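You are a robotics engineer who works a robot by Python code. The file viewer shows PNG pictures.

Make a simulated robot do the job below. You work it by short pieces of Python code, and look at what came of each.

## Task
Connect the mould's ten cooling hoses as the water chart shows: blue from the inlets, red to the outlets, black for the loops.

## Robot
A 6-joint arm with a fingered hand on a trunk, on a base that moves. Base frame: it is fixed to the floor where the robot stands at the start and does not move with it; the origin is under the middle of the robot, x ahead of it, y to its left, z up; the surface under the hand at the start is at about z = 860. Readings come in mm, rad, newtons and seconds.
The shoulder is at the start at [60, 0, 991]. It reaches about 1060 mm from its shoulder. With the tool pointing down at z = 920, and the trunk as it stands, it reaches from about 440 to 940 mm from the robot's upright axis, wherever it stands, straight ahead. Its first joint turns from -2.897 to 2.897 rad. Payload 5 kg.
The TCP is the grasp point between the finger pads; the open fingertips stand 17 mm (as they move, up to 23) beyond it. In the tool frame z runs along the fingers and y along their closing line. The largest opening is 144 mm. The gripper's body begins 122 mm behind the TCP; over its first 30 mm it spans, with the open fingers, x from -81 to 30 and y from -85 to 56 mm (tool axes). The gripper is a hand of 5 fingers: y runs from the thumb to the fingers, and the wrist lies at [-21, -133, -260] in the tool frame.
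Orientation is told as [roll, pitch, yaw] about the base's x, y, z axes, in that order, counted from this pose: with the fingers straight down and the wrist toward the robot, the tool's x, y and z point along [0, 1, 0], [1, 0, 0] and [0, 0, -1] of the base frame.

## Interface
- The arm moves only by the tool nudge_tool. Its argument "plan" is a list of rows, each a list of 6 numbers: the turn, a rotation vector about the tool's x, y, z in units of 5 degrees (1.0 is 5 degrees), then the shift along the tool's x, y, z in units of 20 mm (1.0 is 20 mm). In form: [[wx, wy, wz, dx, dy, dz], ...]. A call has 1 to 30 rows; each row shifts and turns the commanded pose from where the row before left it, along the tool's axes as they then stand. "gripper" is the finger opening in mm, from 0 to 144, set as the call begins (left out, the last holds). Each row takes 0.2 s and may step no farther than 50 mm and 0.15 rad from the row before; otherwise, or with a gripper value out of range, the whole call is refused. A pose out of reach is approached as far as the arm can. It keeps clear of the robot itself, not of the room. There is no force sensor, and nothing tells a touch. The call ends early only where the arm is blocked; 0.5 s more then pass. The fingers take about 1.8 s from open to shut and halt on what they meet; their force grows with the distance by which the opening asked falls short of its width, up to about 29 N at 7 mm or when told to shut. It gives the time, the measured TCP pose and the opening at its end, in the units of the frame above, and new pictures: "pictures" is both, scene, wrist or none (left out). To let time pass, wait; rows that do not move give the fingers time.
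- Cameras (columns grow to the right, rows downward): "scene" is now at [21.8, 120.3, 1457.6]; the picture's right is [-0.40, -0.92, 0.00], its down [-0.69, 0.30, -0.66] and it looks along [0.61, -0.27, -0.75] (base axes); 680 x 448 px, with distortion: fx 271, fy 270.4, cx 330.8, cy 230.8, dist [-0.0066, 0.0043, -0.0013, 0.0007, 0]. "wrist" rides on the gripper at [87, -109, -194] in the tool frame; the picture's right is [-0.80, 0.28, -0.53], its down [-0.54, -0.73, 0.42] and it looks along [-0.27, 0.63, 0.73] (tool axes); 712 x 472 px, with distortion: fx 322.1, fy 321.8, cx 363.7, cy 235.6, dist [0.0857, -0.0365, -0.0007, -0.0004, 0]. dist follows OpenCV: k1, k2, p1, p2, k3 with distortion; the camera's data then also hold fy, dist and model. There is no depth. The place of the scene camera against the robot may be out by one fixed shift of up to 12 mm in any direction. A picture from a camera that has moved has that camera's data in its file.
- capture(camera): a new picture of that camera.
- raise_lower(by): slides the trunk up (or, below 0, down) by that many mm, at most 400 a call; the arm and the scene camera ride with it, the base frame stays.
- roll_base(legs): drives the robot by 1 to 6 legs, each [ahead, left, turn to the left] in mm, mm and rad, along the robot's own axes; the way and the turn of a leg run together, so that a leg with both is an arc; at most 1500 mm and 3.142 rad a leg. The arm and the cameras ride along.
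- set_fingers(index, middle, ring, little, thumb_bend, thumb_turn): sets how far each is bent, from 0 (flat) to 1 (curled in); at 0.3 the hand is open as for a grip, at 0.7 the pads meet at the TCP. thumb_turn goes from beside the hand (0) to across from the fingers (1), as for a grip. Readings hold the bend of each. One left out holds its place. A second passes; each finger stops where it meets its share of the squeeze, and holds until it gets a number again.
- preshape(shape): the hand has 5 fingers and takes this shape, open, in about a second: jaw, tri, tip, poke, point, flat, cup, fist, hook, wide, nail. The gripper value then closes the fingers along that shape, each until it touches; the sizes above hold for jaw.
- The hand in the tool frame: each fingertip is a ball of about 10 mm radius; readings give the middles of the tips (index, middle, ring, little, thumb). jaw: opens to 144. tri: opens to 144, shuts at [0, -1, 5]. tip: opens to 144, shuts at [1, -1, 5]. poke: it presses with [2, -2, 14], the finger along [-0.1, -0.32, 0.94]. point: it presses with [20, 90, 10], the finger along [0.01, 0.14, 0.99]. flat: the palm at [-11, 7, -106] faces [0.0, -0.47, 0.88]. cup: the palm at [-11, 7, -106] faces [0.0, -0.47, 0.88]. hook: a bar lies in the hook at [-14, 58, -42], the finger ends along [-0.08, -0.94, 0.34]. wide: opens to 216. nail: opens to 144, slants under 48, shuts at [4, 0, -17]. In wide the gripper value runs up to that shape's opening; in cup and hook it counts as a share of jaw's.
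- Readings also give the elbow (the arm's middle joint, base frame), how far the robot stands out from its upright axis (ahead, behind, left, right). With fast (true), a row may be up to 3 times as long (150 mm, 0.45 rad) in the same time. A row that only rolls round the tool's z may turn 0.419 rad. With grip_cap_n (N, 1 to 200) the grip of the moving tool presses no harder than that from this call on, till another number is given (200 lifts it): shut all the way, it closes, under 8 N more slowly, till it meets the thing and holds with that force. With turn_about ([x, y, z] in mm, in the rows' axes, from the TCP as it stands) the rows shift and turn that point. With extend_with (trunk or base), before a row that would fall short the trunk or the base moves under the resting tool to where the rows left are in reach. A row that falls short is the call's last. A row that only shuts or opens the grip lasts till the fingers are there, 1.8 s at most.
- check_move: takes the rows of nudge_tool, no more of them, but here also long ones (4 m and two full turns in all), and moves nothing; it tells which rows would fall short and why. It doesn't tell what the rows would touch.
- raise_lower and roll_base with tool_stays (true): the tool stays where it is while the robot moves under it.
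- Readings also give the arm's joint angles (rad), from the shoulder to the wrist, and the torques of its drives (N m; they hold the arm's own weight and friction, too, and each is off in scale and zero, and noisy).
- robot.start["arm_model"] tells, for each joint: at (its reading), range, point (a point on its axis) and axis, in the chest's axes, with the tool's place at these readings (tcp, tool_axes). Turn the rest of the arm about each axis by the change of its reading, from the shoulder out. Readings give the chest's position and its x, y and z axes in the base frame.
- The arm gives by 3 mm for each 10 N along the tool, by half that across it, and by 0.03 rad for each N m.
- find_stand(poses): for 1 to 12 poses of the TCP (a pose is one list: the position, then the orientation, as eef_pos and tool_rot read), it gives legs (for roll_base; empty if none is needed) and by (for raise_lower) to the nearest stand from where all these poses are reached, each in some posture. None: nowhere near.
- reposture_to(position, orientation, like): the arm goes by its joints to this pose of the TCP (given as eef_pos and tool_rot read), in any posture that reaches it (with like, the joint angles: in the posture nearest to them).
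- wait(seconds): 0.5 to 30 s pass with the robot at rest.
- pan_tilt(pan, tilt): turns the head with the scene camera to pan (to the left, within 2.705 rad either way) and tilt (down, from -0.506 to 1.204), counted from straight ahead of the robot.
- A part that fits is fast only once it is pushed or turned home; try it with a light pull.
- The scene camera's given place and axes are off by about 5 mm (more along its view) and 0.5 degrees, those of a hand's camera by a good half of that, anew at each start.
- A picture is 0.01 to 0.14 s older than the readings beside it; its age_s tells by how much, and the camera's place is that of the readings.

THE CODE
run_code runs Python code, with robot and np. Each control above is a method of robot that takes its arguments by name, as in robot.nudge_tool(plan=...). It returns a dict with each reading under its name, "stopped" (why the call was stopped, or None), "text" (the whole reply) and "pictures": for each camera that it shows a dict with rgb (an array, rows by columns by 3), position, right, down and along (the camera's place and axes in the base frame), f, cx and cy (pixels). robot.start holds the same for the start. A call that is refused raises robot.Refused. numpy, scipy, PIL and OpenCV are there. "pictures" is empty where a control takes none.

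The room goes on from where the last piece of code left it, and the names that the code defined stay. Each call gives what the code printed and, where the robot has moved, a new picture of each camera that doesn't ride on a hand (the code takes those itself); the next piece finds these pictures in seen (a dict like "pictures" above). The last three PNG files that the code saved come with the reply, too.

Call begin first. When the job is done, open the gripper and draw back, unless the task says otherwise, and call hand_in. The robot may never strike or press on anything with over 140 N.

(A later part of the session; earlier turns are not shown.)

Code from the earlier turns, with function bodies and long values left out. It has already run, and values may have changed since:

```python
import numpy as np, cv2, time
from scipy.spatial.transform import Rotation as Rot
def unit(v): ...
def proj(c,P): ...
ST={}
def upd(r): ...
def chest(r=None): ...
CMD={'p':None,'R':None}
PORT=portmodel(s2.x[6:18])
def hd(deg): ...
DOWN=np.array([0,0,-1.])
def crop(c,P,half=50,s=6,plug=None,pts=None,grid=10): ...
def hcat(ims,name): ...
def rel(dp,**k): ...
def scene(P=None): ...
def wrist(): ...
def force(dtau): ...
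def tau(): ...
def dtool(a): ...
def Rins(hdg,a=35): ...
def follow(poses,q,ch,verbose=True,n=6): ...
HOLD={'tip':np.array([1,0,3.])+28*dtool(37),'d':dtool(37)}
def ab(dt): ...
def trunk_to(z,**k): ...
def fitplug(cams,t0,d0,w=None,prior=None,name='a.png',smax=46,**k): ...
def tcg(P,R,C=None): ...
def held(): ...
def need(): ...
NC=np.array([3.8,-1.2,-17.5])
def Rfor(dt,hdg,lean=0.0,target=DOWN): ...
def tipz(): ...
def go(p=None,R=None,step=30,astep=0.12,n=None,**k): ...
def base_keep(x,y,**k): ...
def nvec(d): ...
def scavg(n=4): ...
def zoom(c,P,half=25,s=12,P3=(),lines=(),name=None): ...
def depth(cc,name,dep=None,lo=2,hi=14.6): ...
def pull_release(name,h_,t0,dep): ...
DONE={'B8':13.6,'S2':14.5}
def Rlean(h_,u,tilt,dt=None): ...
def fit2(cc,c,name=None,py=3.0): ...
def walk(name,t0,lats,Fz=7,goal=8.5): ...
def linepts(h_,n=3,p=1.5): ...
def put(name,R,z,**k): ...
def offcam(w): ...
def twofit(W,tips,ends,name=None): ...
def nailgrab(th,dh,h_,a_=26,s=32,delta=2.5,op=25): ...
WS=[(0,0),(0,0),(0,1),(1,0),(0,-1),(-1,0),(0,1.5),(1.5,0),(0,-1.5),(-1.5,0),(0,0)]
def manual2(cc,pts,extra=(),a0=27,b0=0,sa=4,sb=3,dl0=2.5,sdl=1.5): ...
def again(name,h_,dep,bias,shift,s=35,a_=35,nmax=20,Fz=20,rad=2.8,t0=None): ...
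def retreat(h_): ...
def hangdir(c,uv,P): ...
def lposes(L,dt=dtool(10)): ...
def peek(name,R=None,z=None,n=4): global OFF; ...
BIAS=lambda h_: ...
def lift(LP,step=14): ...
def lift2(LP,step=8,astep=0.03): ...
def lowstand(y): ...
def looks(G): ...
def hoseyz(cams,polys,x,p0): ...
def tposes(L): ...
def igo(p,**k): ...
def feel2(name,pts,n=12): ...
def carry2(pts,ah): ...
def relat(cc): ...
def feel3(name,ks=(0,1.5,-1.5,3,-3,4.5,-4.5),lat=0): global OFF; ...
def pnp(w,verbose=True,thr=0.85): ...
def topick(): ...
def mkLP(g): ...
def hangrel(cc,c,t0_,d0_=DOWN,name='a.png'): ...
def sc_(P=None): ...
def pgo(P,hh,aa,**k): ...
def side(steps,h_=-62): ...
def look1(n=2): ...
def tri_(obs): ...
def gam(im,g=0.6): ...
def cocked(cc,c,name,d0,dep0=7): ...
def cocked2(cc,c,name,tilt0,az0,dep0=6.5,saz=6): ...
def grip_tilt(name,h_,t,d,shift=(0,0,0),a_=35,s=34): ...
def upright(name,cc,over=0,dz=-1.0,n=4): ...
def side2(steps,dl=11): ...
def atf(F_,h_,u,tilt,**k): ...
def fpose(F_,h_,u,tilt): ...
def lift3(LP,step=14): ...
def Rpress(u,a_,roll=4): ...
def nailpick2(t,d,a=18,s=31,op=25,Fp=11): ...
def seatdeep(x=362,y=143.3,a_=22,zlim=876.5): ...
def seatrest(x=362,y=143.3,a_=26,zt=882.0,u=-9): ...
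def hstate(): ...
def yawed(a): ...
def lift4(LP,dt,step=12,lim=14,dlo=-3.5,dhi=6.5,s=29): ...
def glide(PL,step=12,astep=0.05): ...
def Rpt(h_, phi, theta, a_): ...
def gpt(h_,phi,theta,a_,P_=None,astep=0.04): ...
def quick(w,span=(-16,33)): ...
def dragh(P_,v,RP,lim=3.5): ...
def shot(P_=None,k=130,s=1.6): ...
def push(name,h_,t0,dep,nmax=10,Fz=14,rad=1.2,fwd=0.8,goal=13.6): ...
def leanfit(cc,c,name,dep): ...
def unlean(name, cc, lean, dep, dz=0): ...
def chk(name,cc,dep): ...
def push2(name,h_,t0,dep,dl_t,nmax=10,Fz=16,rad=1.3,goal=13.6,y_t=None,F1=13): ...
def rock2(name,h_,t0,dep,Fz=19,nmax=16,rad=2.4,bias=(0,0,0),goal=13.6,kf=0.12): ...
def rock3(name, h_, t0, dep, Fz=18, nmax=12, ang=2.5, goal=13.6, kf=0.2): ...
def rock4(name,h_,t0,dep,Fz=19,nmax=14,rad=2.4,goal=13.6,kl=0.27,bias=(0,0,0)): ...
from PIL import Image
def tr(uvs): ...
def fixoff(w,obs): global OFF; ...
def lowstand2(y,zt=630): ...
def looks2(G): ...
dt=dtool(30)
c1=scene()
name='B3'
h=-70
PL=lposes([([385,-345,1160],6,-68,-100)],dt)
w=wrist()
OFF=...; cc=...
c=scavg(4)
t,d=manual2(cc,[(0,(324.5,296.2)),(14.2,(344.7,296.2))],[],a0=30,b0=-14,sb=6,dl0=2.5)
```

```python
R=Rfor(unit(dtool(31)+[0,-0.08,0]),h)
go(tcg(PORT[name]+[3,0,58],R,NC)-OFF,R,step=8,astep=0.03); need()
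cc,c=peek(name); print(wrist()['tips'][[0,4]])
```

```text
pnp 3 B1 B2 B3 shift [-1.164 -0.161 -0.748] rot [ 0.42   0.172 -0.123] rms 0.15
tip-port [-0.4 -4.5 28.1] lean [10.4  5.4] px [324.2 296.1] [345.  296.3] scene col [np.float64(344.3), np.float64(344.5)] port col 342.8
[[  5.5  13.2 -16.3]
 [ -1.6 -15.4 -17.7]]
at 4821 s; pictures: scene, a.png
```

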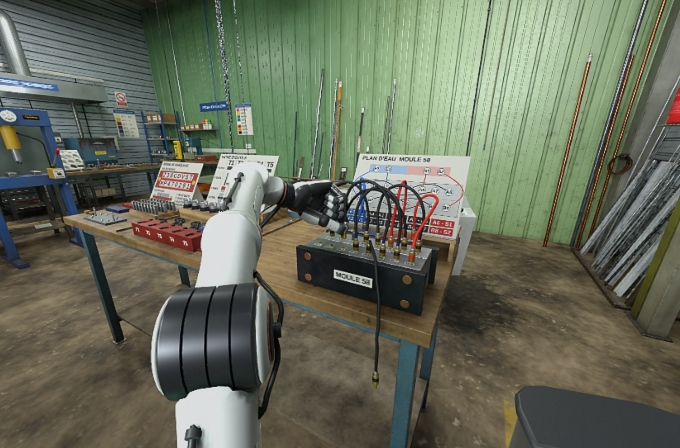

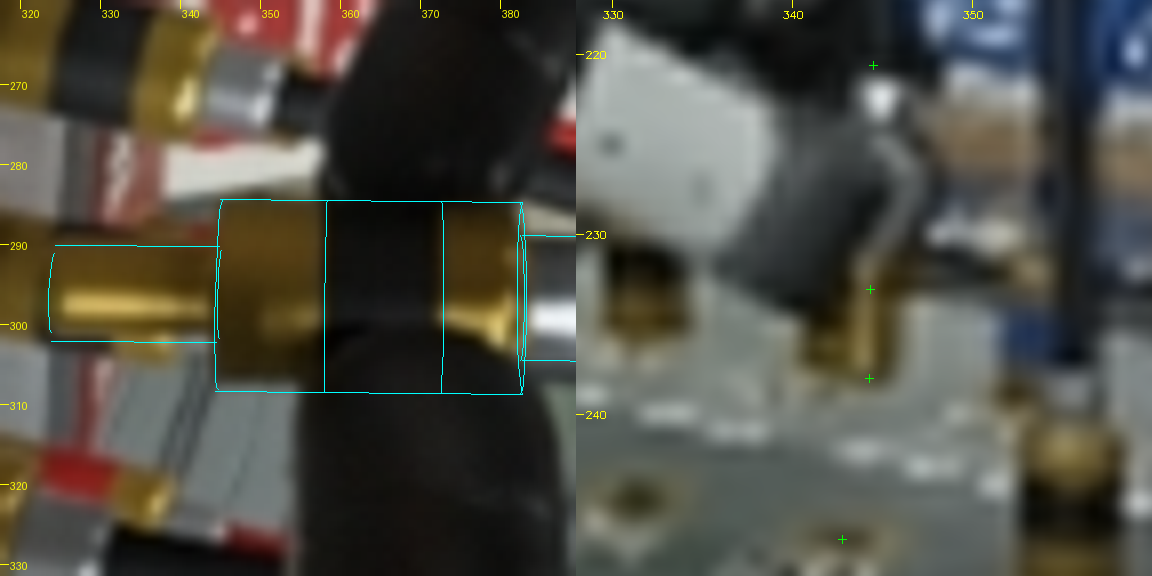

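```python
t,d=manual2(cc,[(0,(324.3,295.6)),(14.2,(344.6,296.0))],[(c,4,344.2),(c,45,344.9)],a0=32,b0=-15,sb=4,dl0=2.8)
OFF=np.array([-0.6,-0.5,-0.5])
cc,c=peek(name,Rlean(h,20,3),9); w=wrist()
hcat([zoom(cc,PORT[name],32,9,[PORT[name]])],'b.png'); print(cc['position'],proj(cc,PORT[name]))
```

```text
a,b,s,delta,y [ 31.4 -15.8  30.3   3.4  -0.2]
pnp: too few []
tip-port [ 0.2 -1.6  8.4] lean [3.  1.3] px [324.  295.5] [344.9 296.1] scene col [np.float64(343.5), np.float64(343.8)] port col 342.8
[ 280.334 -175.746 1003.511] [311.603 293.22 ]
at 4822 s; pictures: scene, a.png, b.png
```

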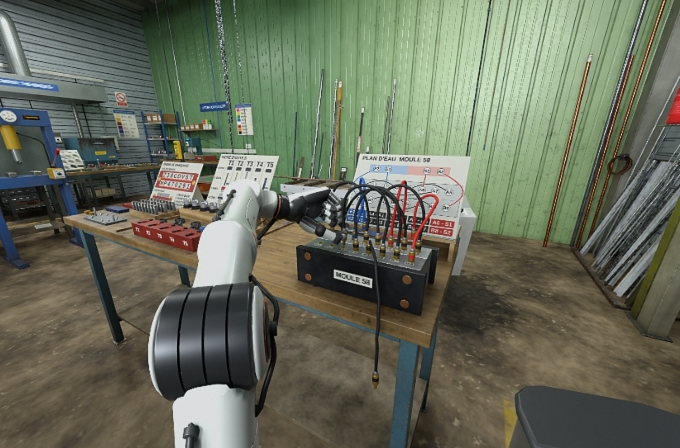

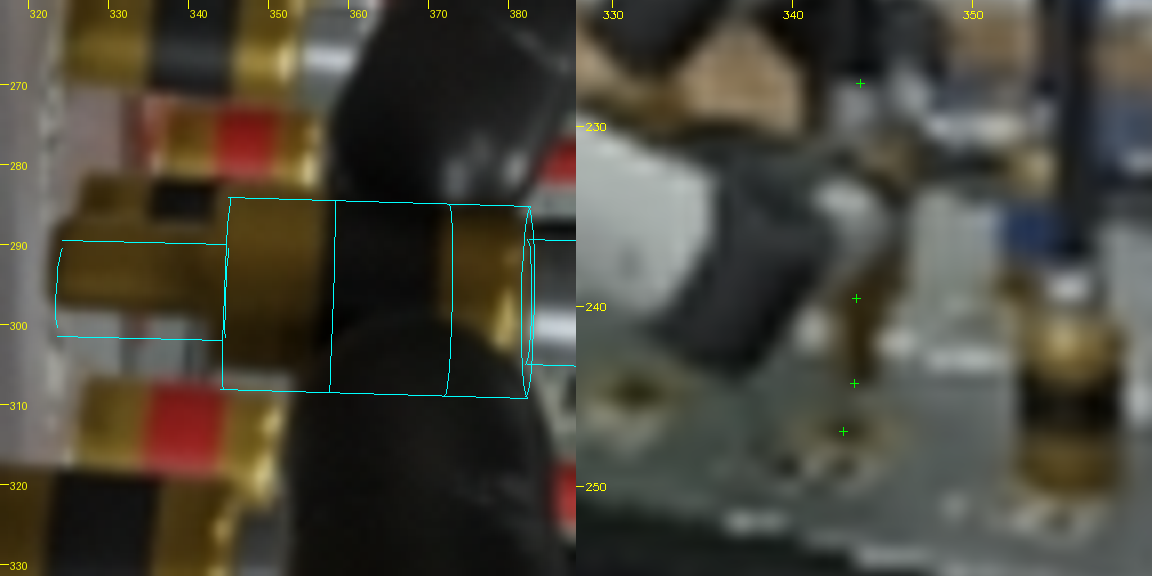

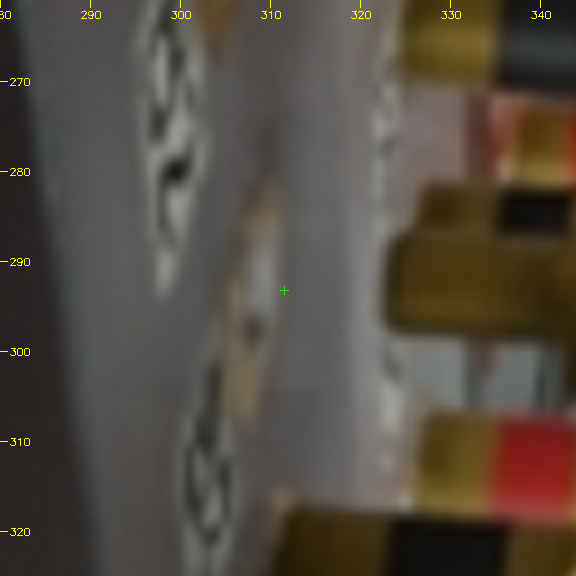

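```python
upd(robot.wait(seconds=0.8)); cc,c=peek(name); w=wrist()
hcat([zoom(cc,PORT[name]+[0,0,10],32,12,[PORT[name]])],'b.png'); print(cc['position'],proj(cc,PORT[name]),w['tips'][[0,4]])
```

```text
pnp: too few []
tip-port [ 0.5 -1.4  8.9] lean [2.7 1.2] px [324.  295.5] [344.9 296.1] scene col [np.float64(343.4), np.float64(343.7)] port col 342.8
[ 280.405 -175.663 1003.607] [310.661 293.777] [[  7.1  12.2 -15.6]
 [ -0.3 -16.1 -17.1]]
at 4823 s; pictures: scene, a.png, b.png
```

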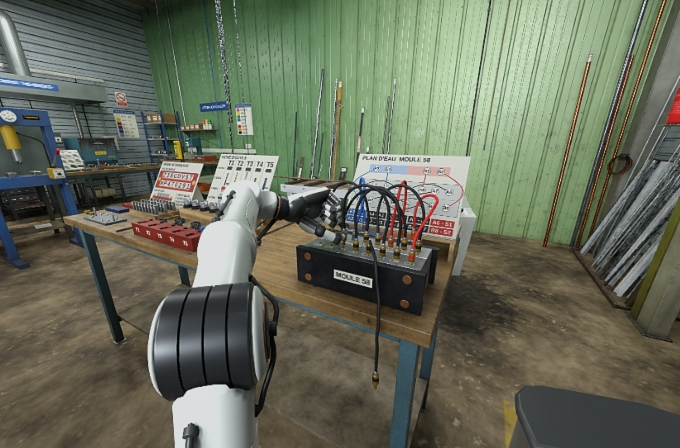

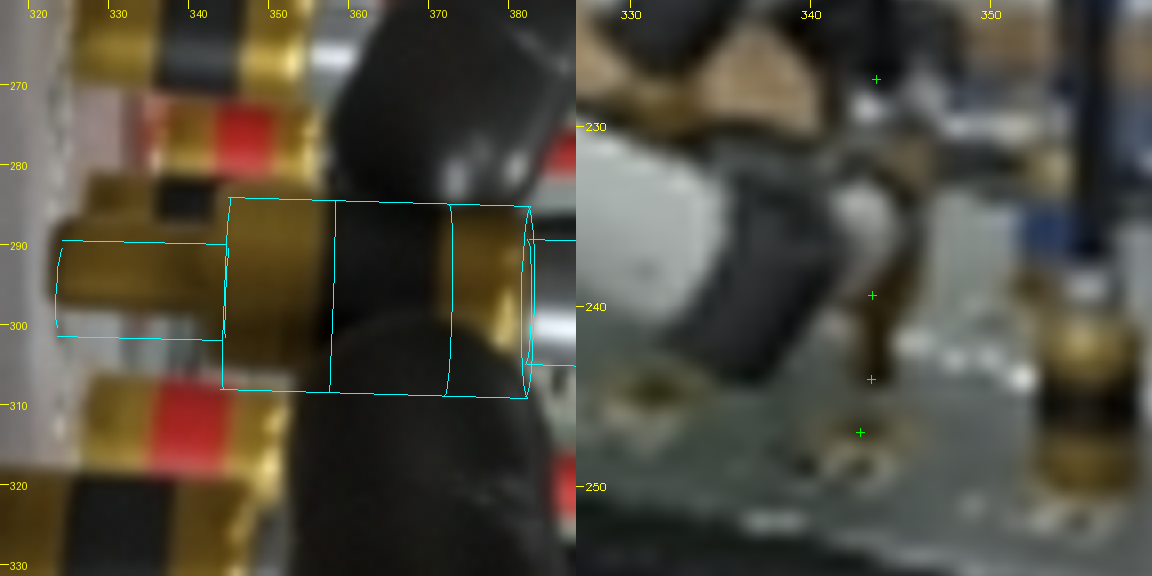

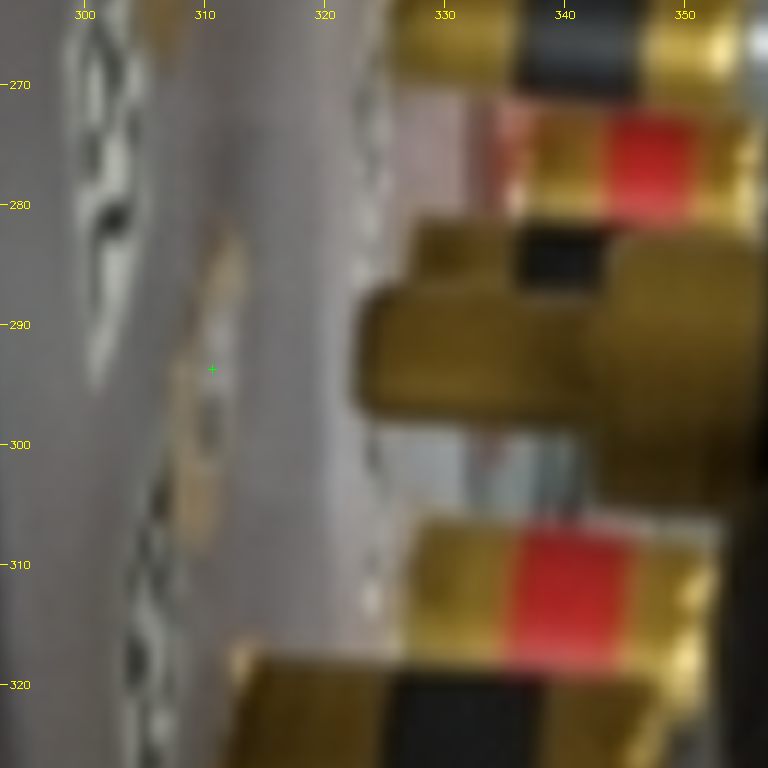

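```python
fixoff(w,[('B3',(310.6,295.2))]); cc=offcam(w)
t,d=manual2(cc,[(0,(323.2,292.4)),(14.2,(343.5,293.9))],[(c,4,343.6),(c,45,343.4)],a0=31.5,b0=-13,sb=4,dl0=3.2)
print(t-PORT[name],np.degrees(-d[:2]))
put(name,Rlean(h,20,1.5),6); upd(robot.wait(seconds=0.5)); cc,c=peek(name)
```

```text
OFF [ 0.104  0.099 -0.563]
a,b,s,delta,y [ 32.1 -11.7  31.4   3.1   0.3]
[ 3.772 -0.563  7.84 ] [-1.526  1.122]
pnp: too few ['B1']
tip-port [0.5 0.  5.8] lean [1.6 0.3] px [323.1 292.3] [343.6 294.1] scene col [np.float64(342.9), np.float64(343.3)] port col 342.8
at 4825 s; pictures: scene, a.png
```

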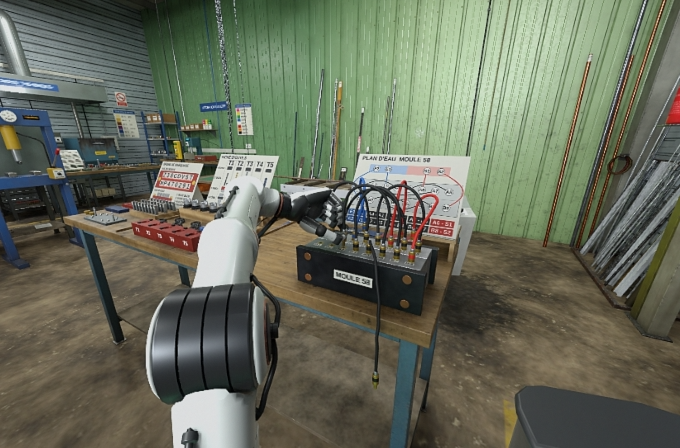

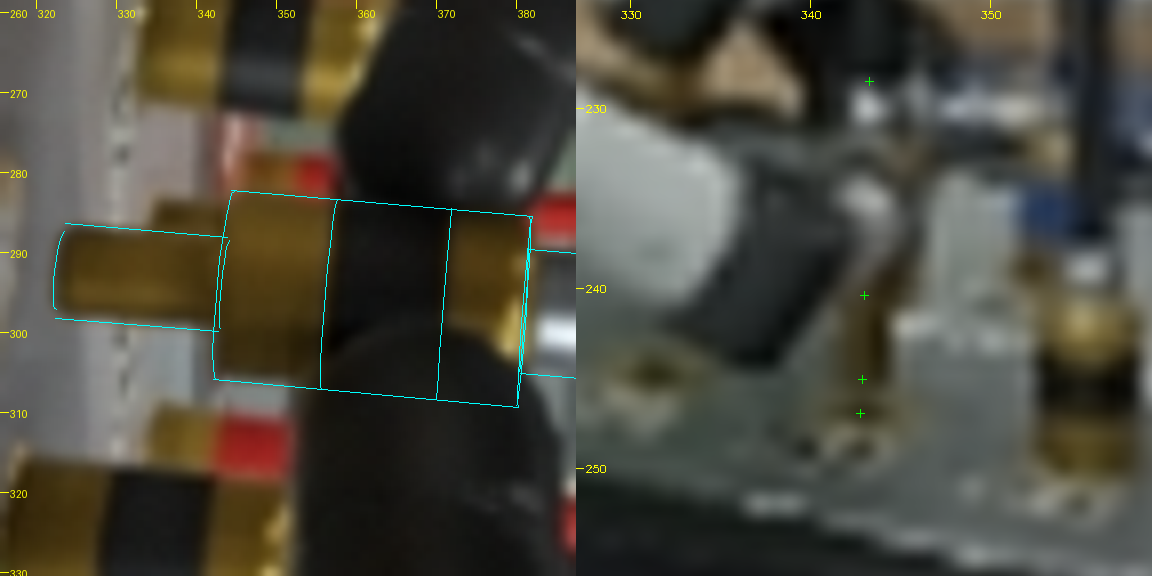

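```python
t0=feel2(name,linepts(h),8)
cc,c=peek(name)
```

```text
touch [0.7 0.4 4. ] [ 0.6 -0.1 -4.1] mean xy [ 0.6 -0.2]
pnp: too few ['B1']
tip-port [ 0.6 -0.1 -4.1] lean [1.4 0.3] px [323.1 292.3] [343.6 294.1] scene col [np.float64(342.9), np.float64(343.3)] port col 342.8
at 4829 s; pictures: scene, a.png
```

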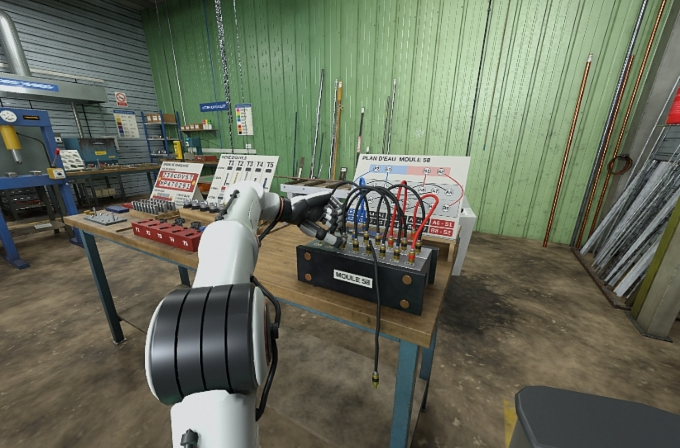

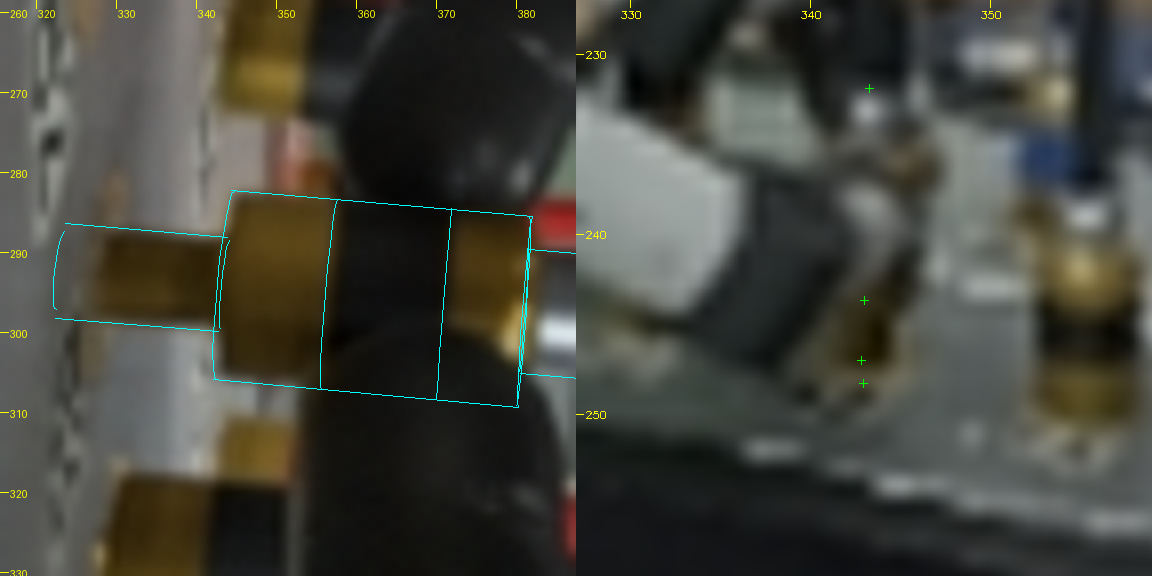

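```python
F,cc=walk(name,t0,WS[:3],Fz=7,goal=8)
G=CMD['p']+CMD['R']@NC; Rs=CMD['R'].copy(); Rt=Rfor(unit(dtool(33)+[0,-0.03,0]),h)
rv=Rot.from_matrix(Rt@Rs.T).as_rotvec(); print(np.degrees(rv))
for k in (1,2,3):
    R=Rot.from_rotvec(rv*k/3).as_matrix()@Rs; go(tcg(G+[0,0,-0.3*k],R,NC),R,astep=0.025); print(force(tau()-t0).round(1),held())
w=wrist(); cc=pnp(w,False); dep,t,d=depth(cc,name,5.5); print(dep,w['tips'][[0,4]])
HOLD['tip']=cc['R'].T@(PORT[name]+[0,0,-dep]-cc['p']); HOLD['d']=cc['R'].T@DOWN
g=cc['R'].T@(PORT[name]+[0,0,25]-cc['p'])-NC; print('delta',g@nvec(HOLD['d']),g)
hcat([crop(cc,t-20*d,36,8,(t,d))],'a.png')
```

```text
[0 0] F [2.3 0.5 4.6] tip [ 0.7 -0.2 -4. ] sep 28.3
[0 0] F [0.2 0.1 6.1] tip [ 1.4 -0.  -5.4] sep 28.3
[0 1] F [ 0.9 -1.7  6.8] tip [ 0.6  0.1 -5.8] sep 28.3
[-1.289  8.422  6.178]
[ 2.3 -1.   3.5] 29.1
[ 0.8 -0.9  4. ] 29.3
[ 4.1 -1.   6.1] 29.3
5.837866264045942 [[  5.6  13.  -15.6]
 [  1.3 -16.3 -17.3]]
delta 3.7628858472332523 [-2.164 -0.746  3.102]
at 4833 s; pictures: scene, a.png
```

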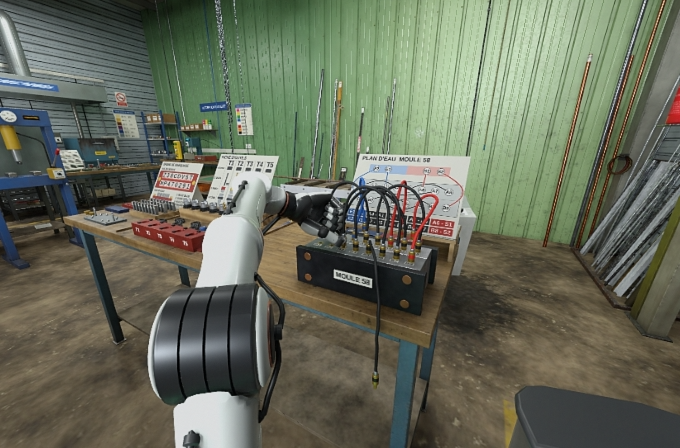

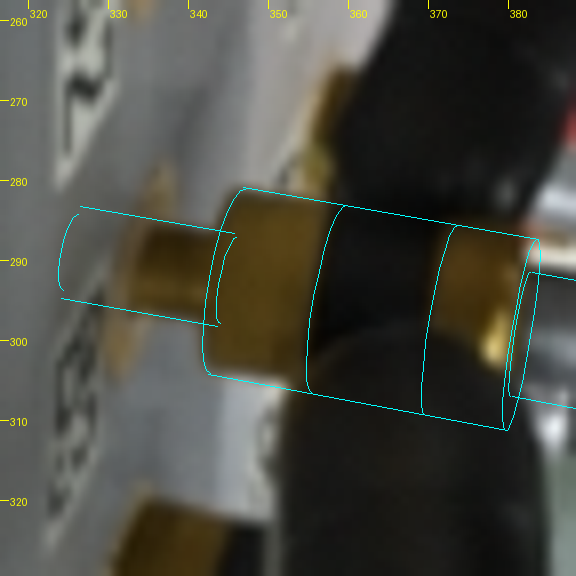

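```python
dep,F,cc,t,d=push2(name,h,t0,dep,3.0,y_t=0.3,rad=1.8,nmax=12,F1=14,Fz=17)
print(np.degrees(-d[:2]))
hcat([crop(cc,t-20*d,36,8,(t,d))],'a.png')
```

```text
B3 [ 4  1 10] 7.0/7.2 d3.3 y-0.3 s29.3 | [ 8 -1 11] 7.7/7.7 d4.1 y0.7 s29.3 | [ 7  3 13] 8.7/8.7 d3.6 y1.8 s30.3 | [ 9  3 15] 9.3/9.3 d3.4 y2.7 s28.6 | [ 4  2 16] 9.6/9.8 d3.2 y2.6 s28.8 | [ 5  4 16] 10.6/11.1 d2.5 y2.4 s28.8 | [ 5  2 13] 11.6/11.8 d2.8 y2.6 s28.8 | [-2  1 15] 13.3/13.6 d2.8 y1.7 s28.8 | [ 3  1 16] 13.7/14.0 d3.0 y2.0 s28.8 | [ 6 -1 16] 13.6/14.2 d3.3 y1.3 s28.8 | [ 4  1 17] 13.8/14.4 d3.3 y1.3 s28.8 | [10  3 16] 13.8/14.4 d3.5 y3.0 s29.9
[-0.08  -0.104]
at 4839 s; pictures: scene, a.png
```

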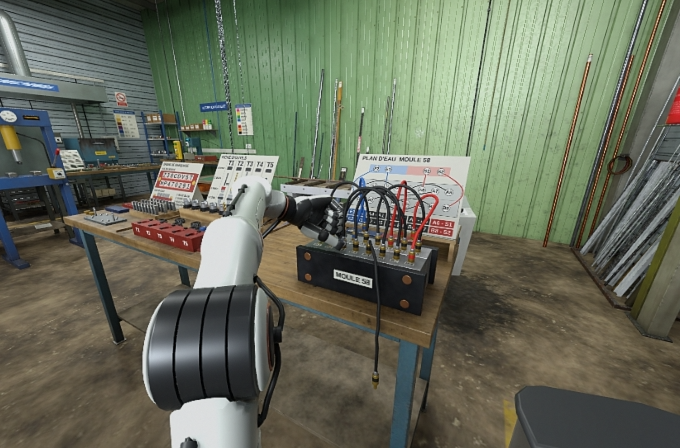

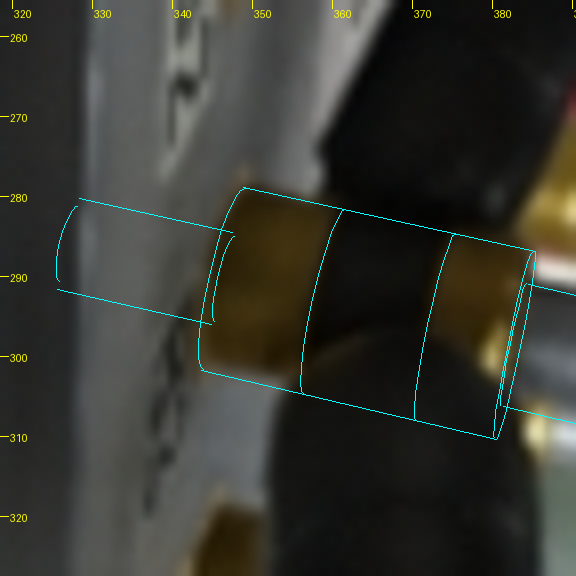

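```python
rel(1.2*hd(h+90)+[0,0,-1.5]); print(force(tau()-t0).round(1)); rel([0,0,-0.7]); print(force(tau()-t0).round(1))
w=wrist(); cc=pnp(w,False); print(depth(cc,name,13.8)[0])
F=force(tau()-t0); rel([0,0,F[2]*0.5],n=2)
i0=pull_release(name,h,t0,14.0)
rel(-35*hd(h)+[-20,0,25],step=10); upd(robot.wait(seconds=0.6))
w=wrist(); cc=pnp(w) or offcam(w); Image.fromarray(w['rgb']).save('b.png')
ims=[i0]
for nm in ['B3','B4']:
    dep,t,d=depth(cc,nm,13.5); print(nm,dep); ims.append(crop(cc,t-22*d,32,7,(t,d)))
hcat(ims,'a.png')
```

```text
[ 5.6  1.9 17.9]
[ 7.9  2.  19.3]
13.809865689819844
pull [ 4.4  1.6 -7.5] depth 14.1
B3 free: depth 13.0
pnp: too few ['B1', 'B2']
B3 13.433075873531948
B4 13.50501982861897
at 4846 s; pictures: scene, b.png, a.png
```

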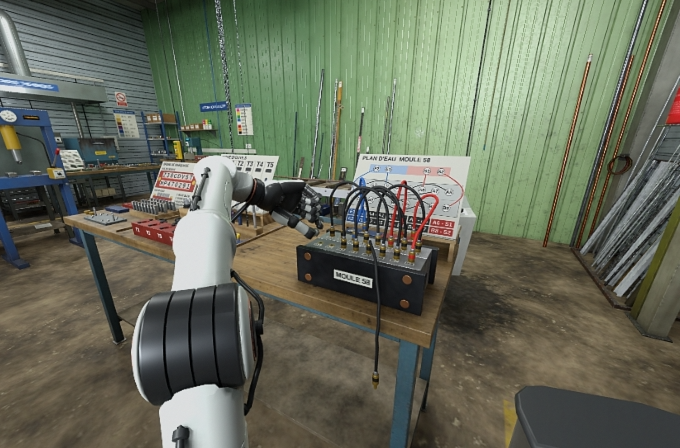

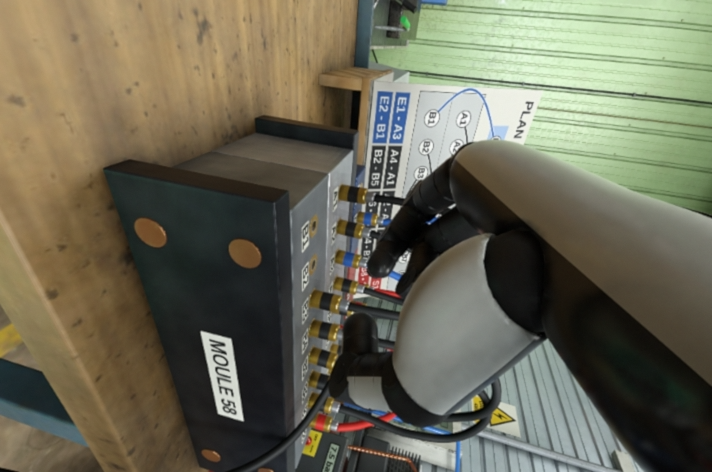

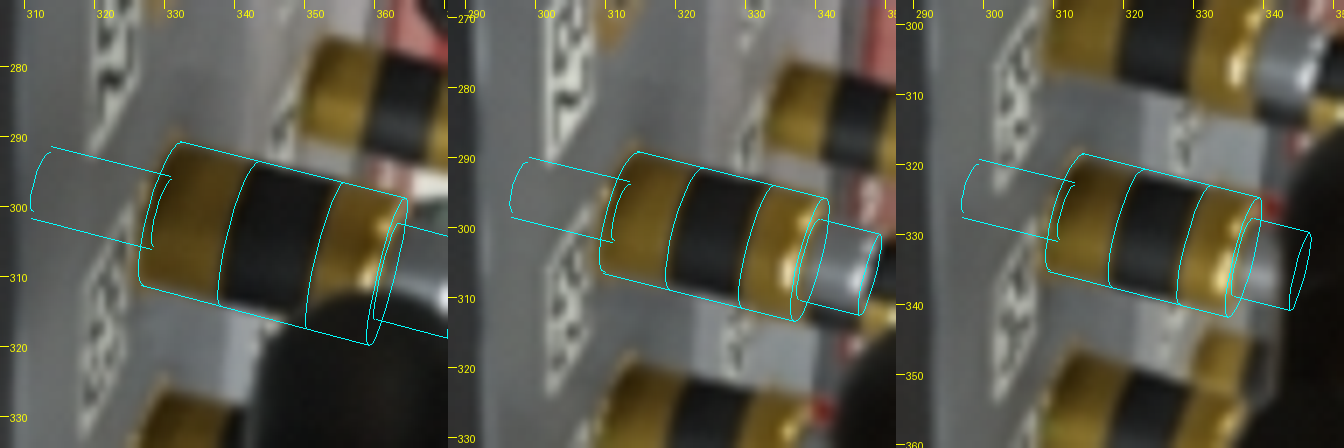

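```python
DONE['B3']=14.2
go([370,-300,1085],Rins(-60,35),step=15,astep=0.06)
lowstand2(-506,591)
rel([-35,0,-40],step=15)
G=np.array([282,-506,686.]); W=looks2(G)
```

```text
tool will be at [ 253.8 -446.2]
[ 251.9 -447.4  924.3] [-295.3, -755.5, 1.846] [-294.8, -757.2, 591.5]
at 4865 s; pictures: scene, a.png
```

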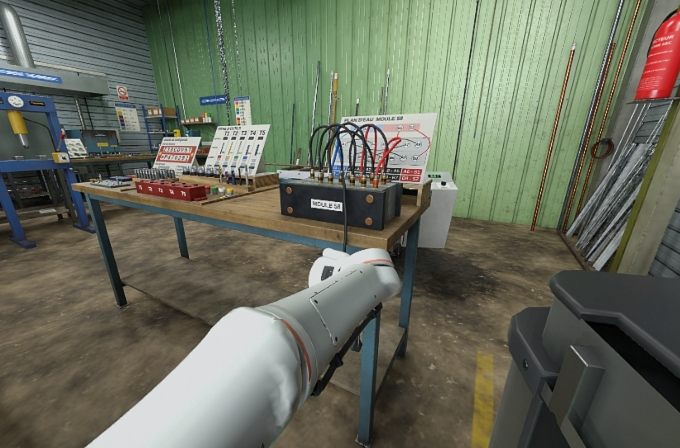

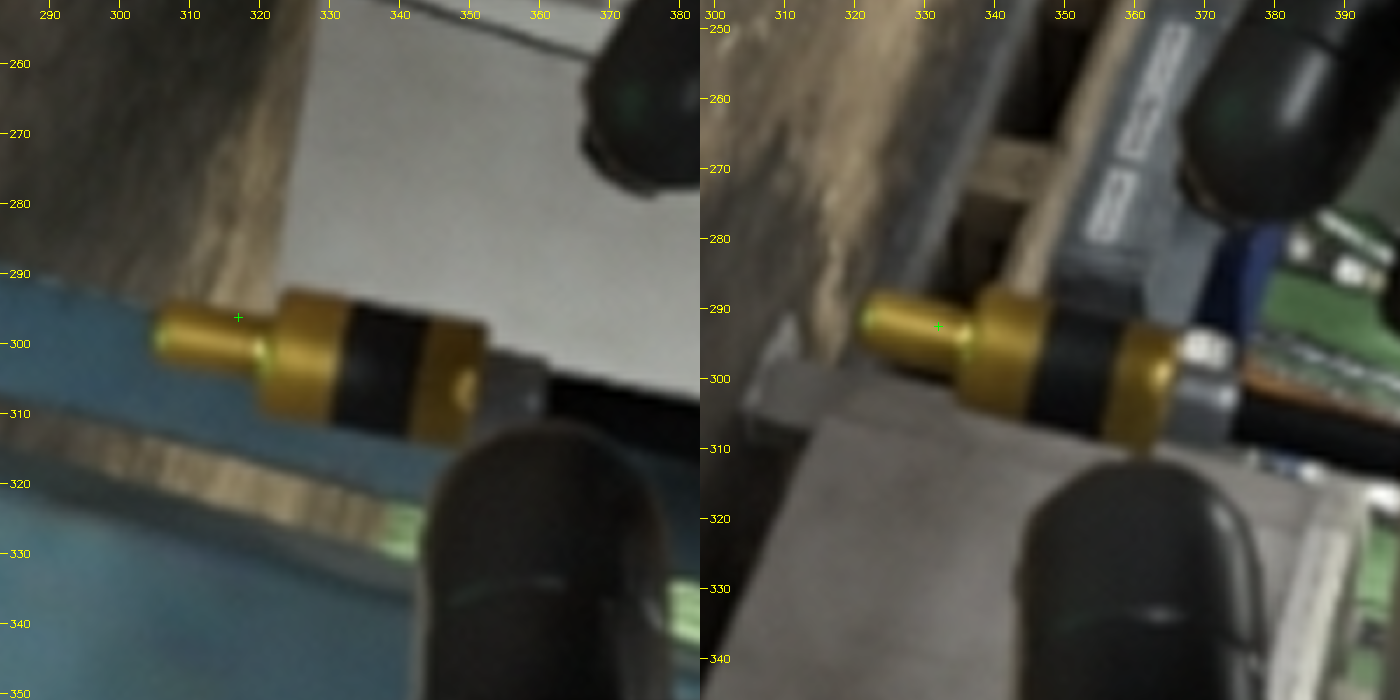

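```python
t,d=twofit(W,[(305.5,298),(322,291.5)],[(361,308),(374.5,305)],name='b.png'); print(t,d)
upd(robot.wait(seconds=1.0)); w=wrist(); hcat([crop(w,t-20*d,36,8,(t,d))],'a.png')
```

```text
fit tip [ 279.494 -508.959  677.373] d [-0.135 -0.047 -0.99 ] rms 0.64 sd [0.275 0.106 0.12  0.007 0.013]
len 48.2 pinch [ 283.7 -507.5  708.1]
[ 279.494 -508.959  677.373] [-0.135 -0.047 -0.99 ]
at 4866 s; pictures: scene, b.png, a.png
```

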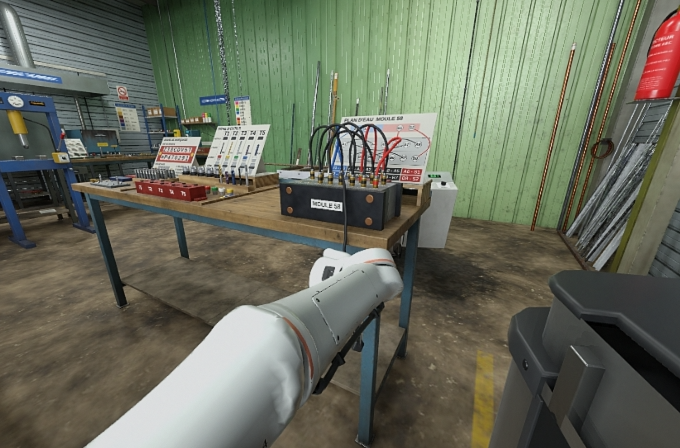

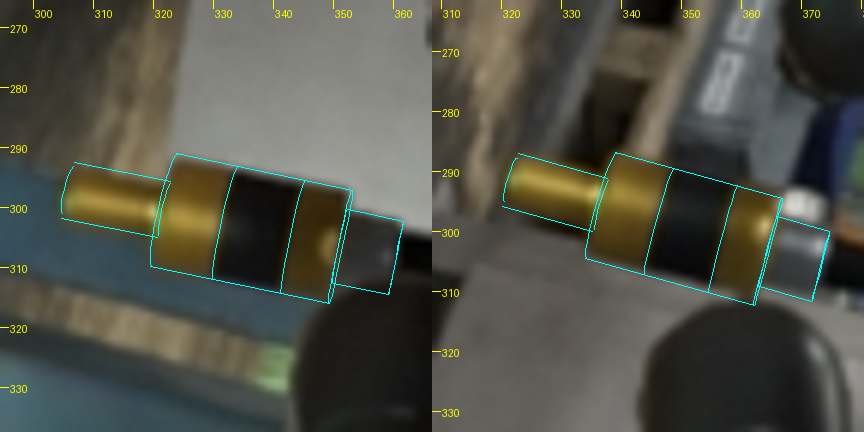

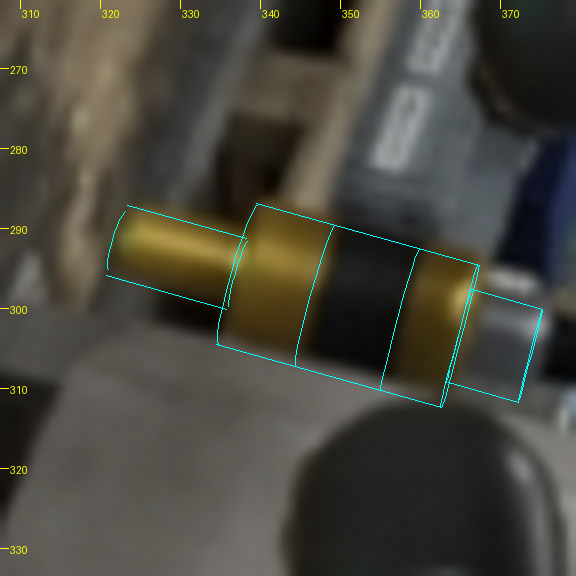

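```python
upd(robot.wait(seconds=6)); wB=wrist()
Ra=Rins(-30,33); go(tcg(G-hd(-30)*66+[-2,-25,50],Ra,NC),Ra,step=10,astep=0.04); upd(robot.wait(seconds=1)); W=[wrist(),wB]
t,d=fitplug(W,np.array([281.5,-507,677.]),DOWN,prior=lambda t,d:(d-DOWN)/0.05,name='a.png'); print(t,d,t-32*d)
```

```text
fit tip [ 277.586 -509.423  678.532] d [-0.128 -0.04  -0.991] rms 0.59 sd [0.295 0.123 0.13  0.007 0.014]
[ 277.586 -509.423  678.532] [-0.128 -0.04  -0.991] [ 281.677 -508.129  710.243]
at 4877 s; pictures: scene, a.png
```

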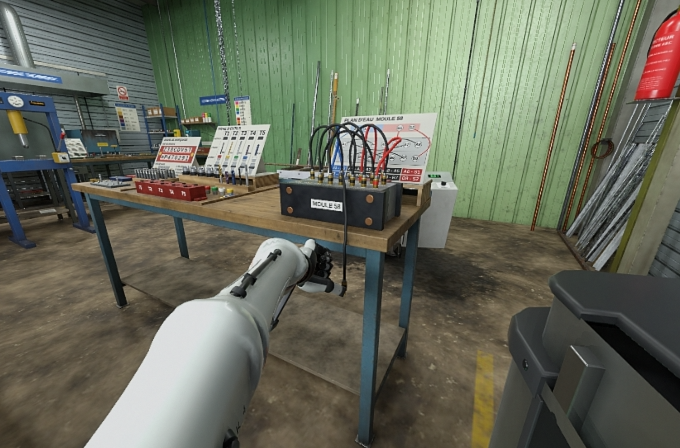

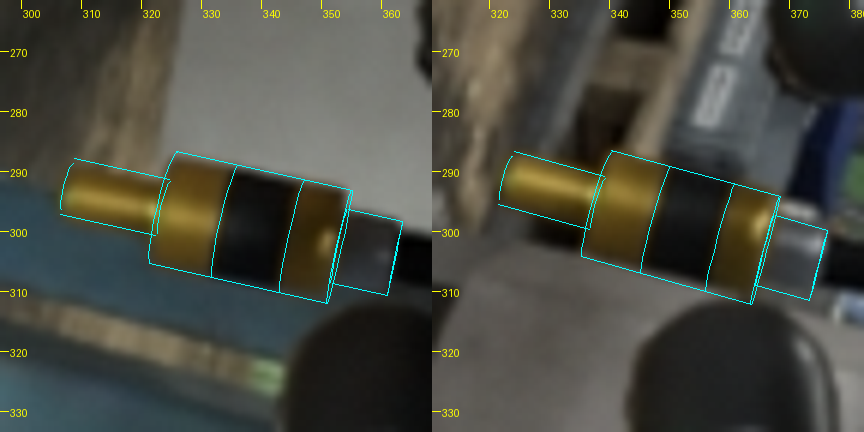

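```python
Rb=Rins(0,35); go(tcg(G-hd(0)*62+[0,-8,42],Rb,NC),Rb,step=10,astep=0.04)
nailgrab(t,d,0,a_=30,s=32.5,delta=2.3)
print(held(),ST['r']['joint angles'])
```

```text
trim [ 1.689 -0.096  0.79 ] [0.003 0.003 0.003]
before: delta 3.1 y -1.2 tips [  2.7  23.6 -15.8   3.2 -24.1 -17.4]
in hand: tip [28.947 -1.009  5.43 ] a 27.4 b -1.7 s 32.9 off [-4.011  1.164  7.808] lean [9.9 4.2]
28.6 [1.684, -0.08, 0.0, 1.901, 0.799, 0.702, -2.571]
at 4887 s; pictures: scene, a.png
```

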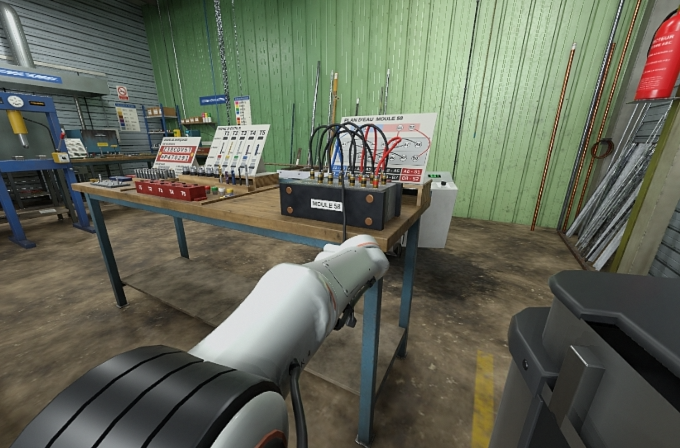

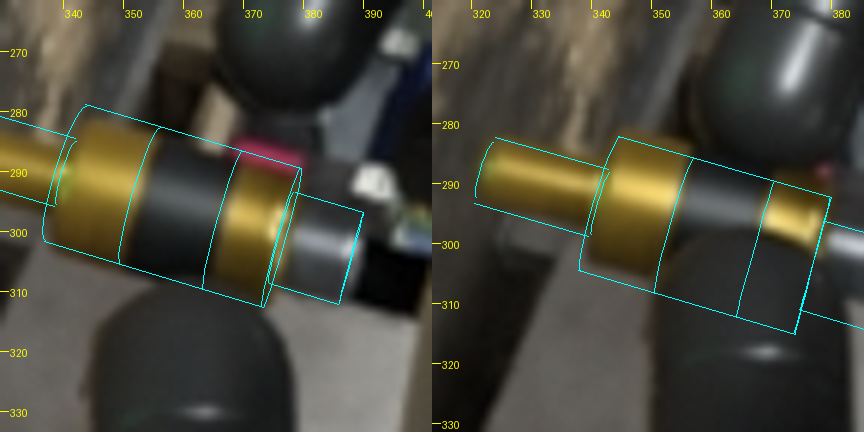

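```python
go(gripper=26); upd(robot.wait(seconds=3))
R=CMD['R']; n=R@nvec(R.T@d); rel(4.5*n+[0,-0.8,0],step=3); upd(robot.wait(seconds=1))
w=wrist(); HOLD['tip']=w['R'].T@(t+2.5*n-w['p']); HOLD['d']=w['R'].T@d
t1=w['p']+w['R']@HOLD['tip']
tt,dd=fitplug([w],t1,d,prior=lambda a,b:np.r_[(b-d)/0.05,(a-t1)/6],name='a.png')
g=w['R'].T@(tt-w['p'])-NC; dt_=w['R'].T@dd; print('s',g@dt_,'delta',g@nvec(dt_),'y',(g-dt_*(g@dt_))[1],ab(dt_))
```

```text
fit tip [ 292.553 -503.34   674.264] d [-0.092 -0.036 -0.995] rms 0.56 sd [0.849 0.509 0.296 0.01  0.014]
s 34.88129592735536 delta 12.739215991554568 y 6.55239073034837 (np.float64(32.061603493186965), np.float64(0.5204840911009848))
at 4894 s; pictures: scene, a.png
```

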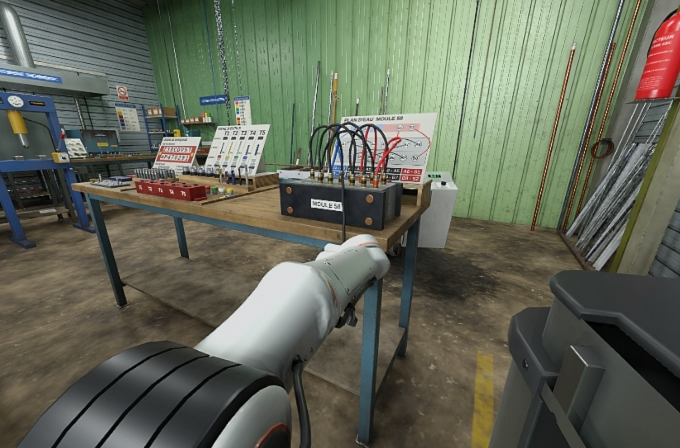

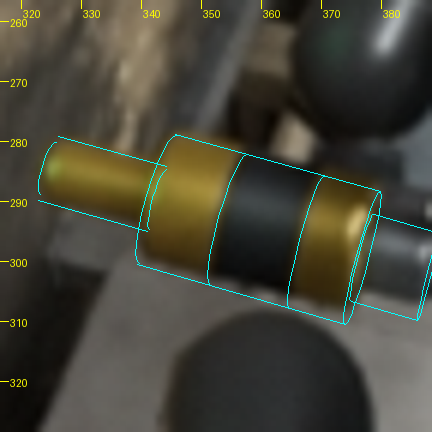

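```python
rel(1.5*n+[0,2.0,0],step=3); upd(robot.wait(seconds=0.6))
go(gripper=0,grip_cap_n=5); upd(robot.wait(seconds=0.7)); need(); go(grip_cap_n=200); upd(robot.wait(seconds=0.7)); need()
HOLD['d']=unit(dtool(31)); HOLD['tip']=NC+33*HOLD['d']+3*nvec(HOLD['d'])+[0,0.7,0]
w=wrist(); fit2(w,None,'a.png'); print(held(),w['tips'][[0,4]])
```

```text
in hand: tip [31.806 -5.453  3.499] a 20.5 b -9.4 s 33.8 off [-3.261  1.246  9.309] lean [16.3 11.7]
27.8 [[  5.3   9.8 -14.8]
 [  0.1 -18.  -16.1]]
at 4898 s; pictures: scene, a.png
```

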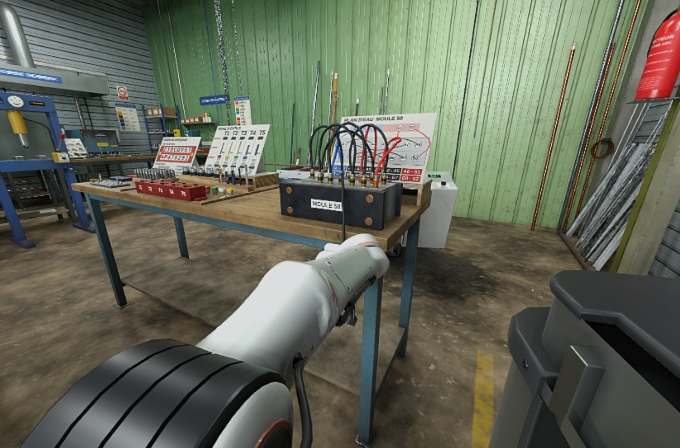

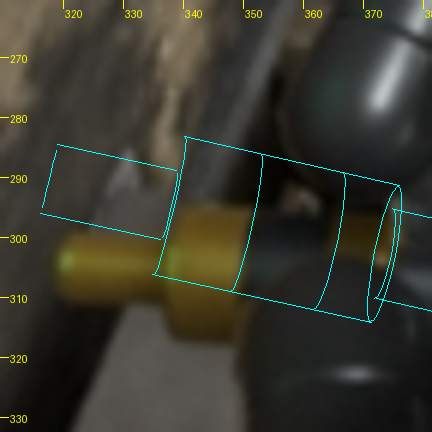

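```python
w0=wrist(); go(gripper=30); upd(robot.wait(seconds=2.0)); w1=wrist()
rel(-40*n,step=8); upd(robot.wait(seconds=3.0)); w2=wrist()
hcat([Image.fromarray(x['rgb'][200:380,280:460]).resize((540,540),Image.BICUBIC) for x in (w0,w1,w2)],'a.png'); Image.fromarray(w0['rgb']).save('b.png')
```

```text
at 4906 s; pictures: scene, a.png, b.png
```

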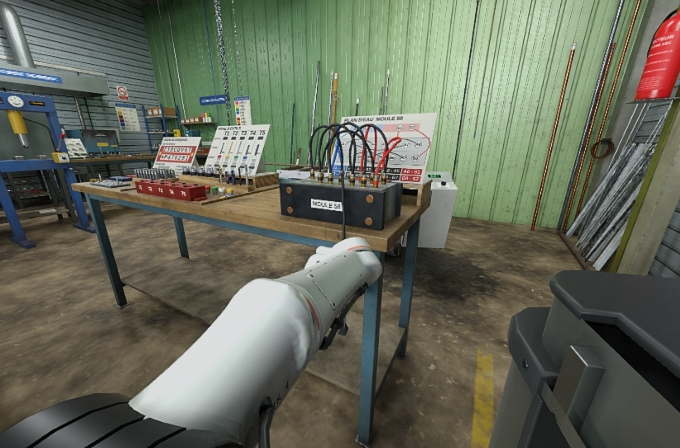

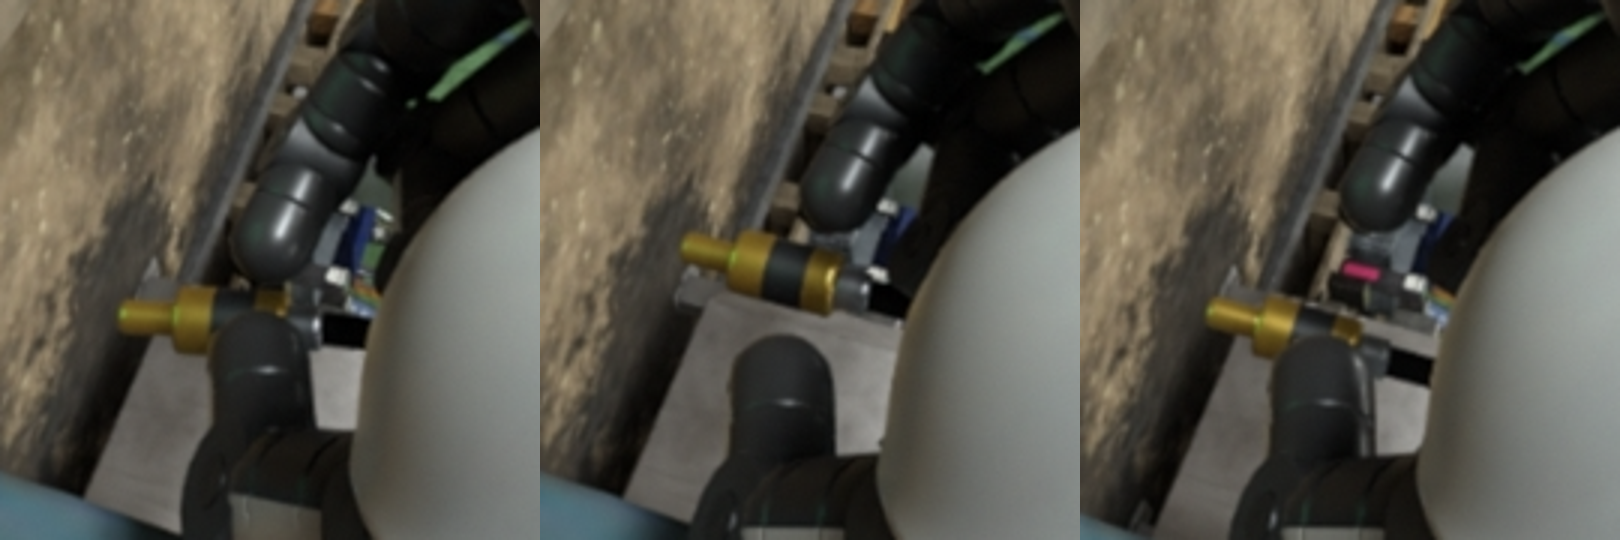

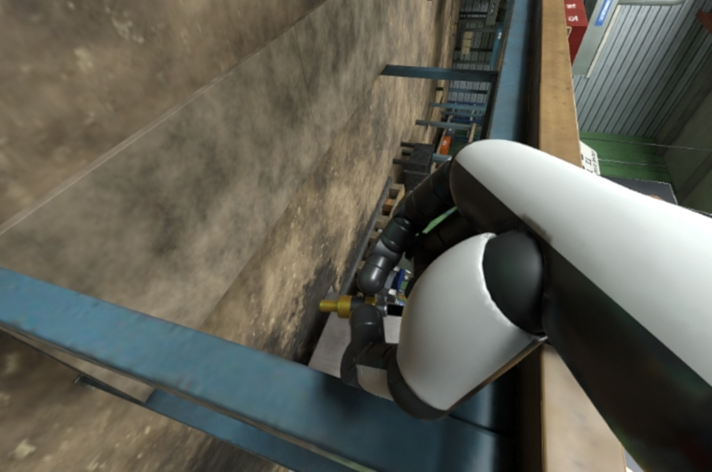

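```python
rel([-15,0,0]); upd(robot.wait(seconds=3.0)); W=looks2(np.array([280,-509,686.]))
t,d=fitplug(W,np.array([279,-508.5,678.]),unit(np.array([-0.08,-0.02,-1])),prior=lambda t,d:(d-DOWN)/0.1,name='b.png'); print(t,d,t-32*d)
```

```text
fit tip [ 277.261 -504.794  676.041] d [-0.14  -0.057 -0.988] rms 0.57 sd [0.329 0.148 0.15  0.008 0.017]
[ 277.261 -504.794  676.041] [-0.14  -0.057 -0.988] [ 281.751 -502.96   707.672]
at 4915 s; pictures: scene, a.png, b.png
```

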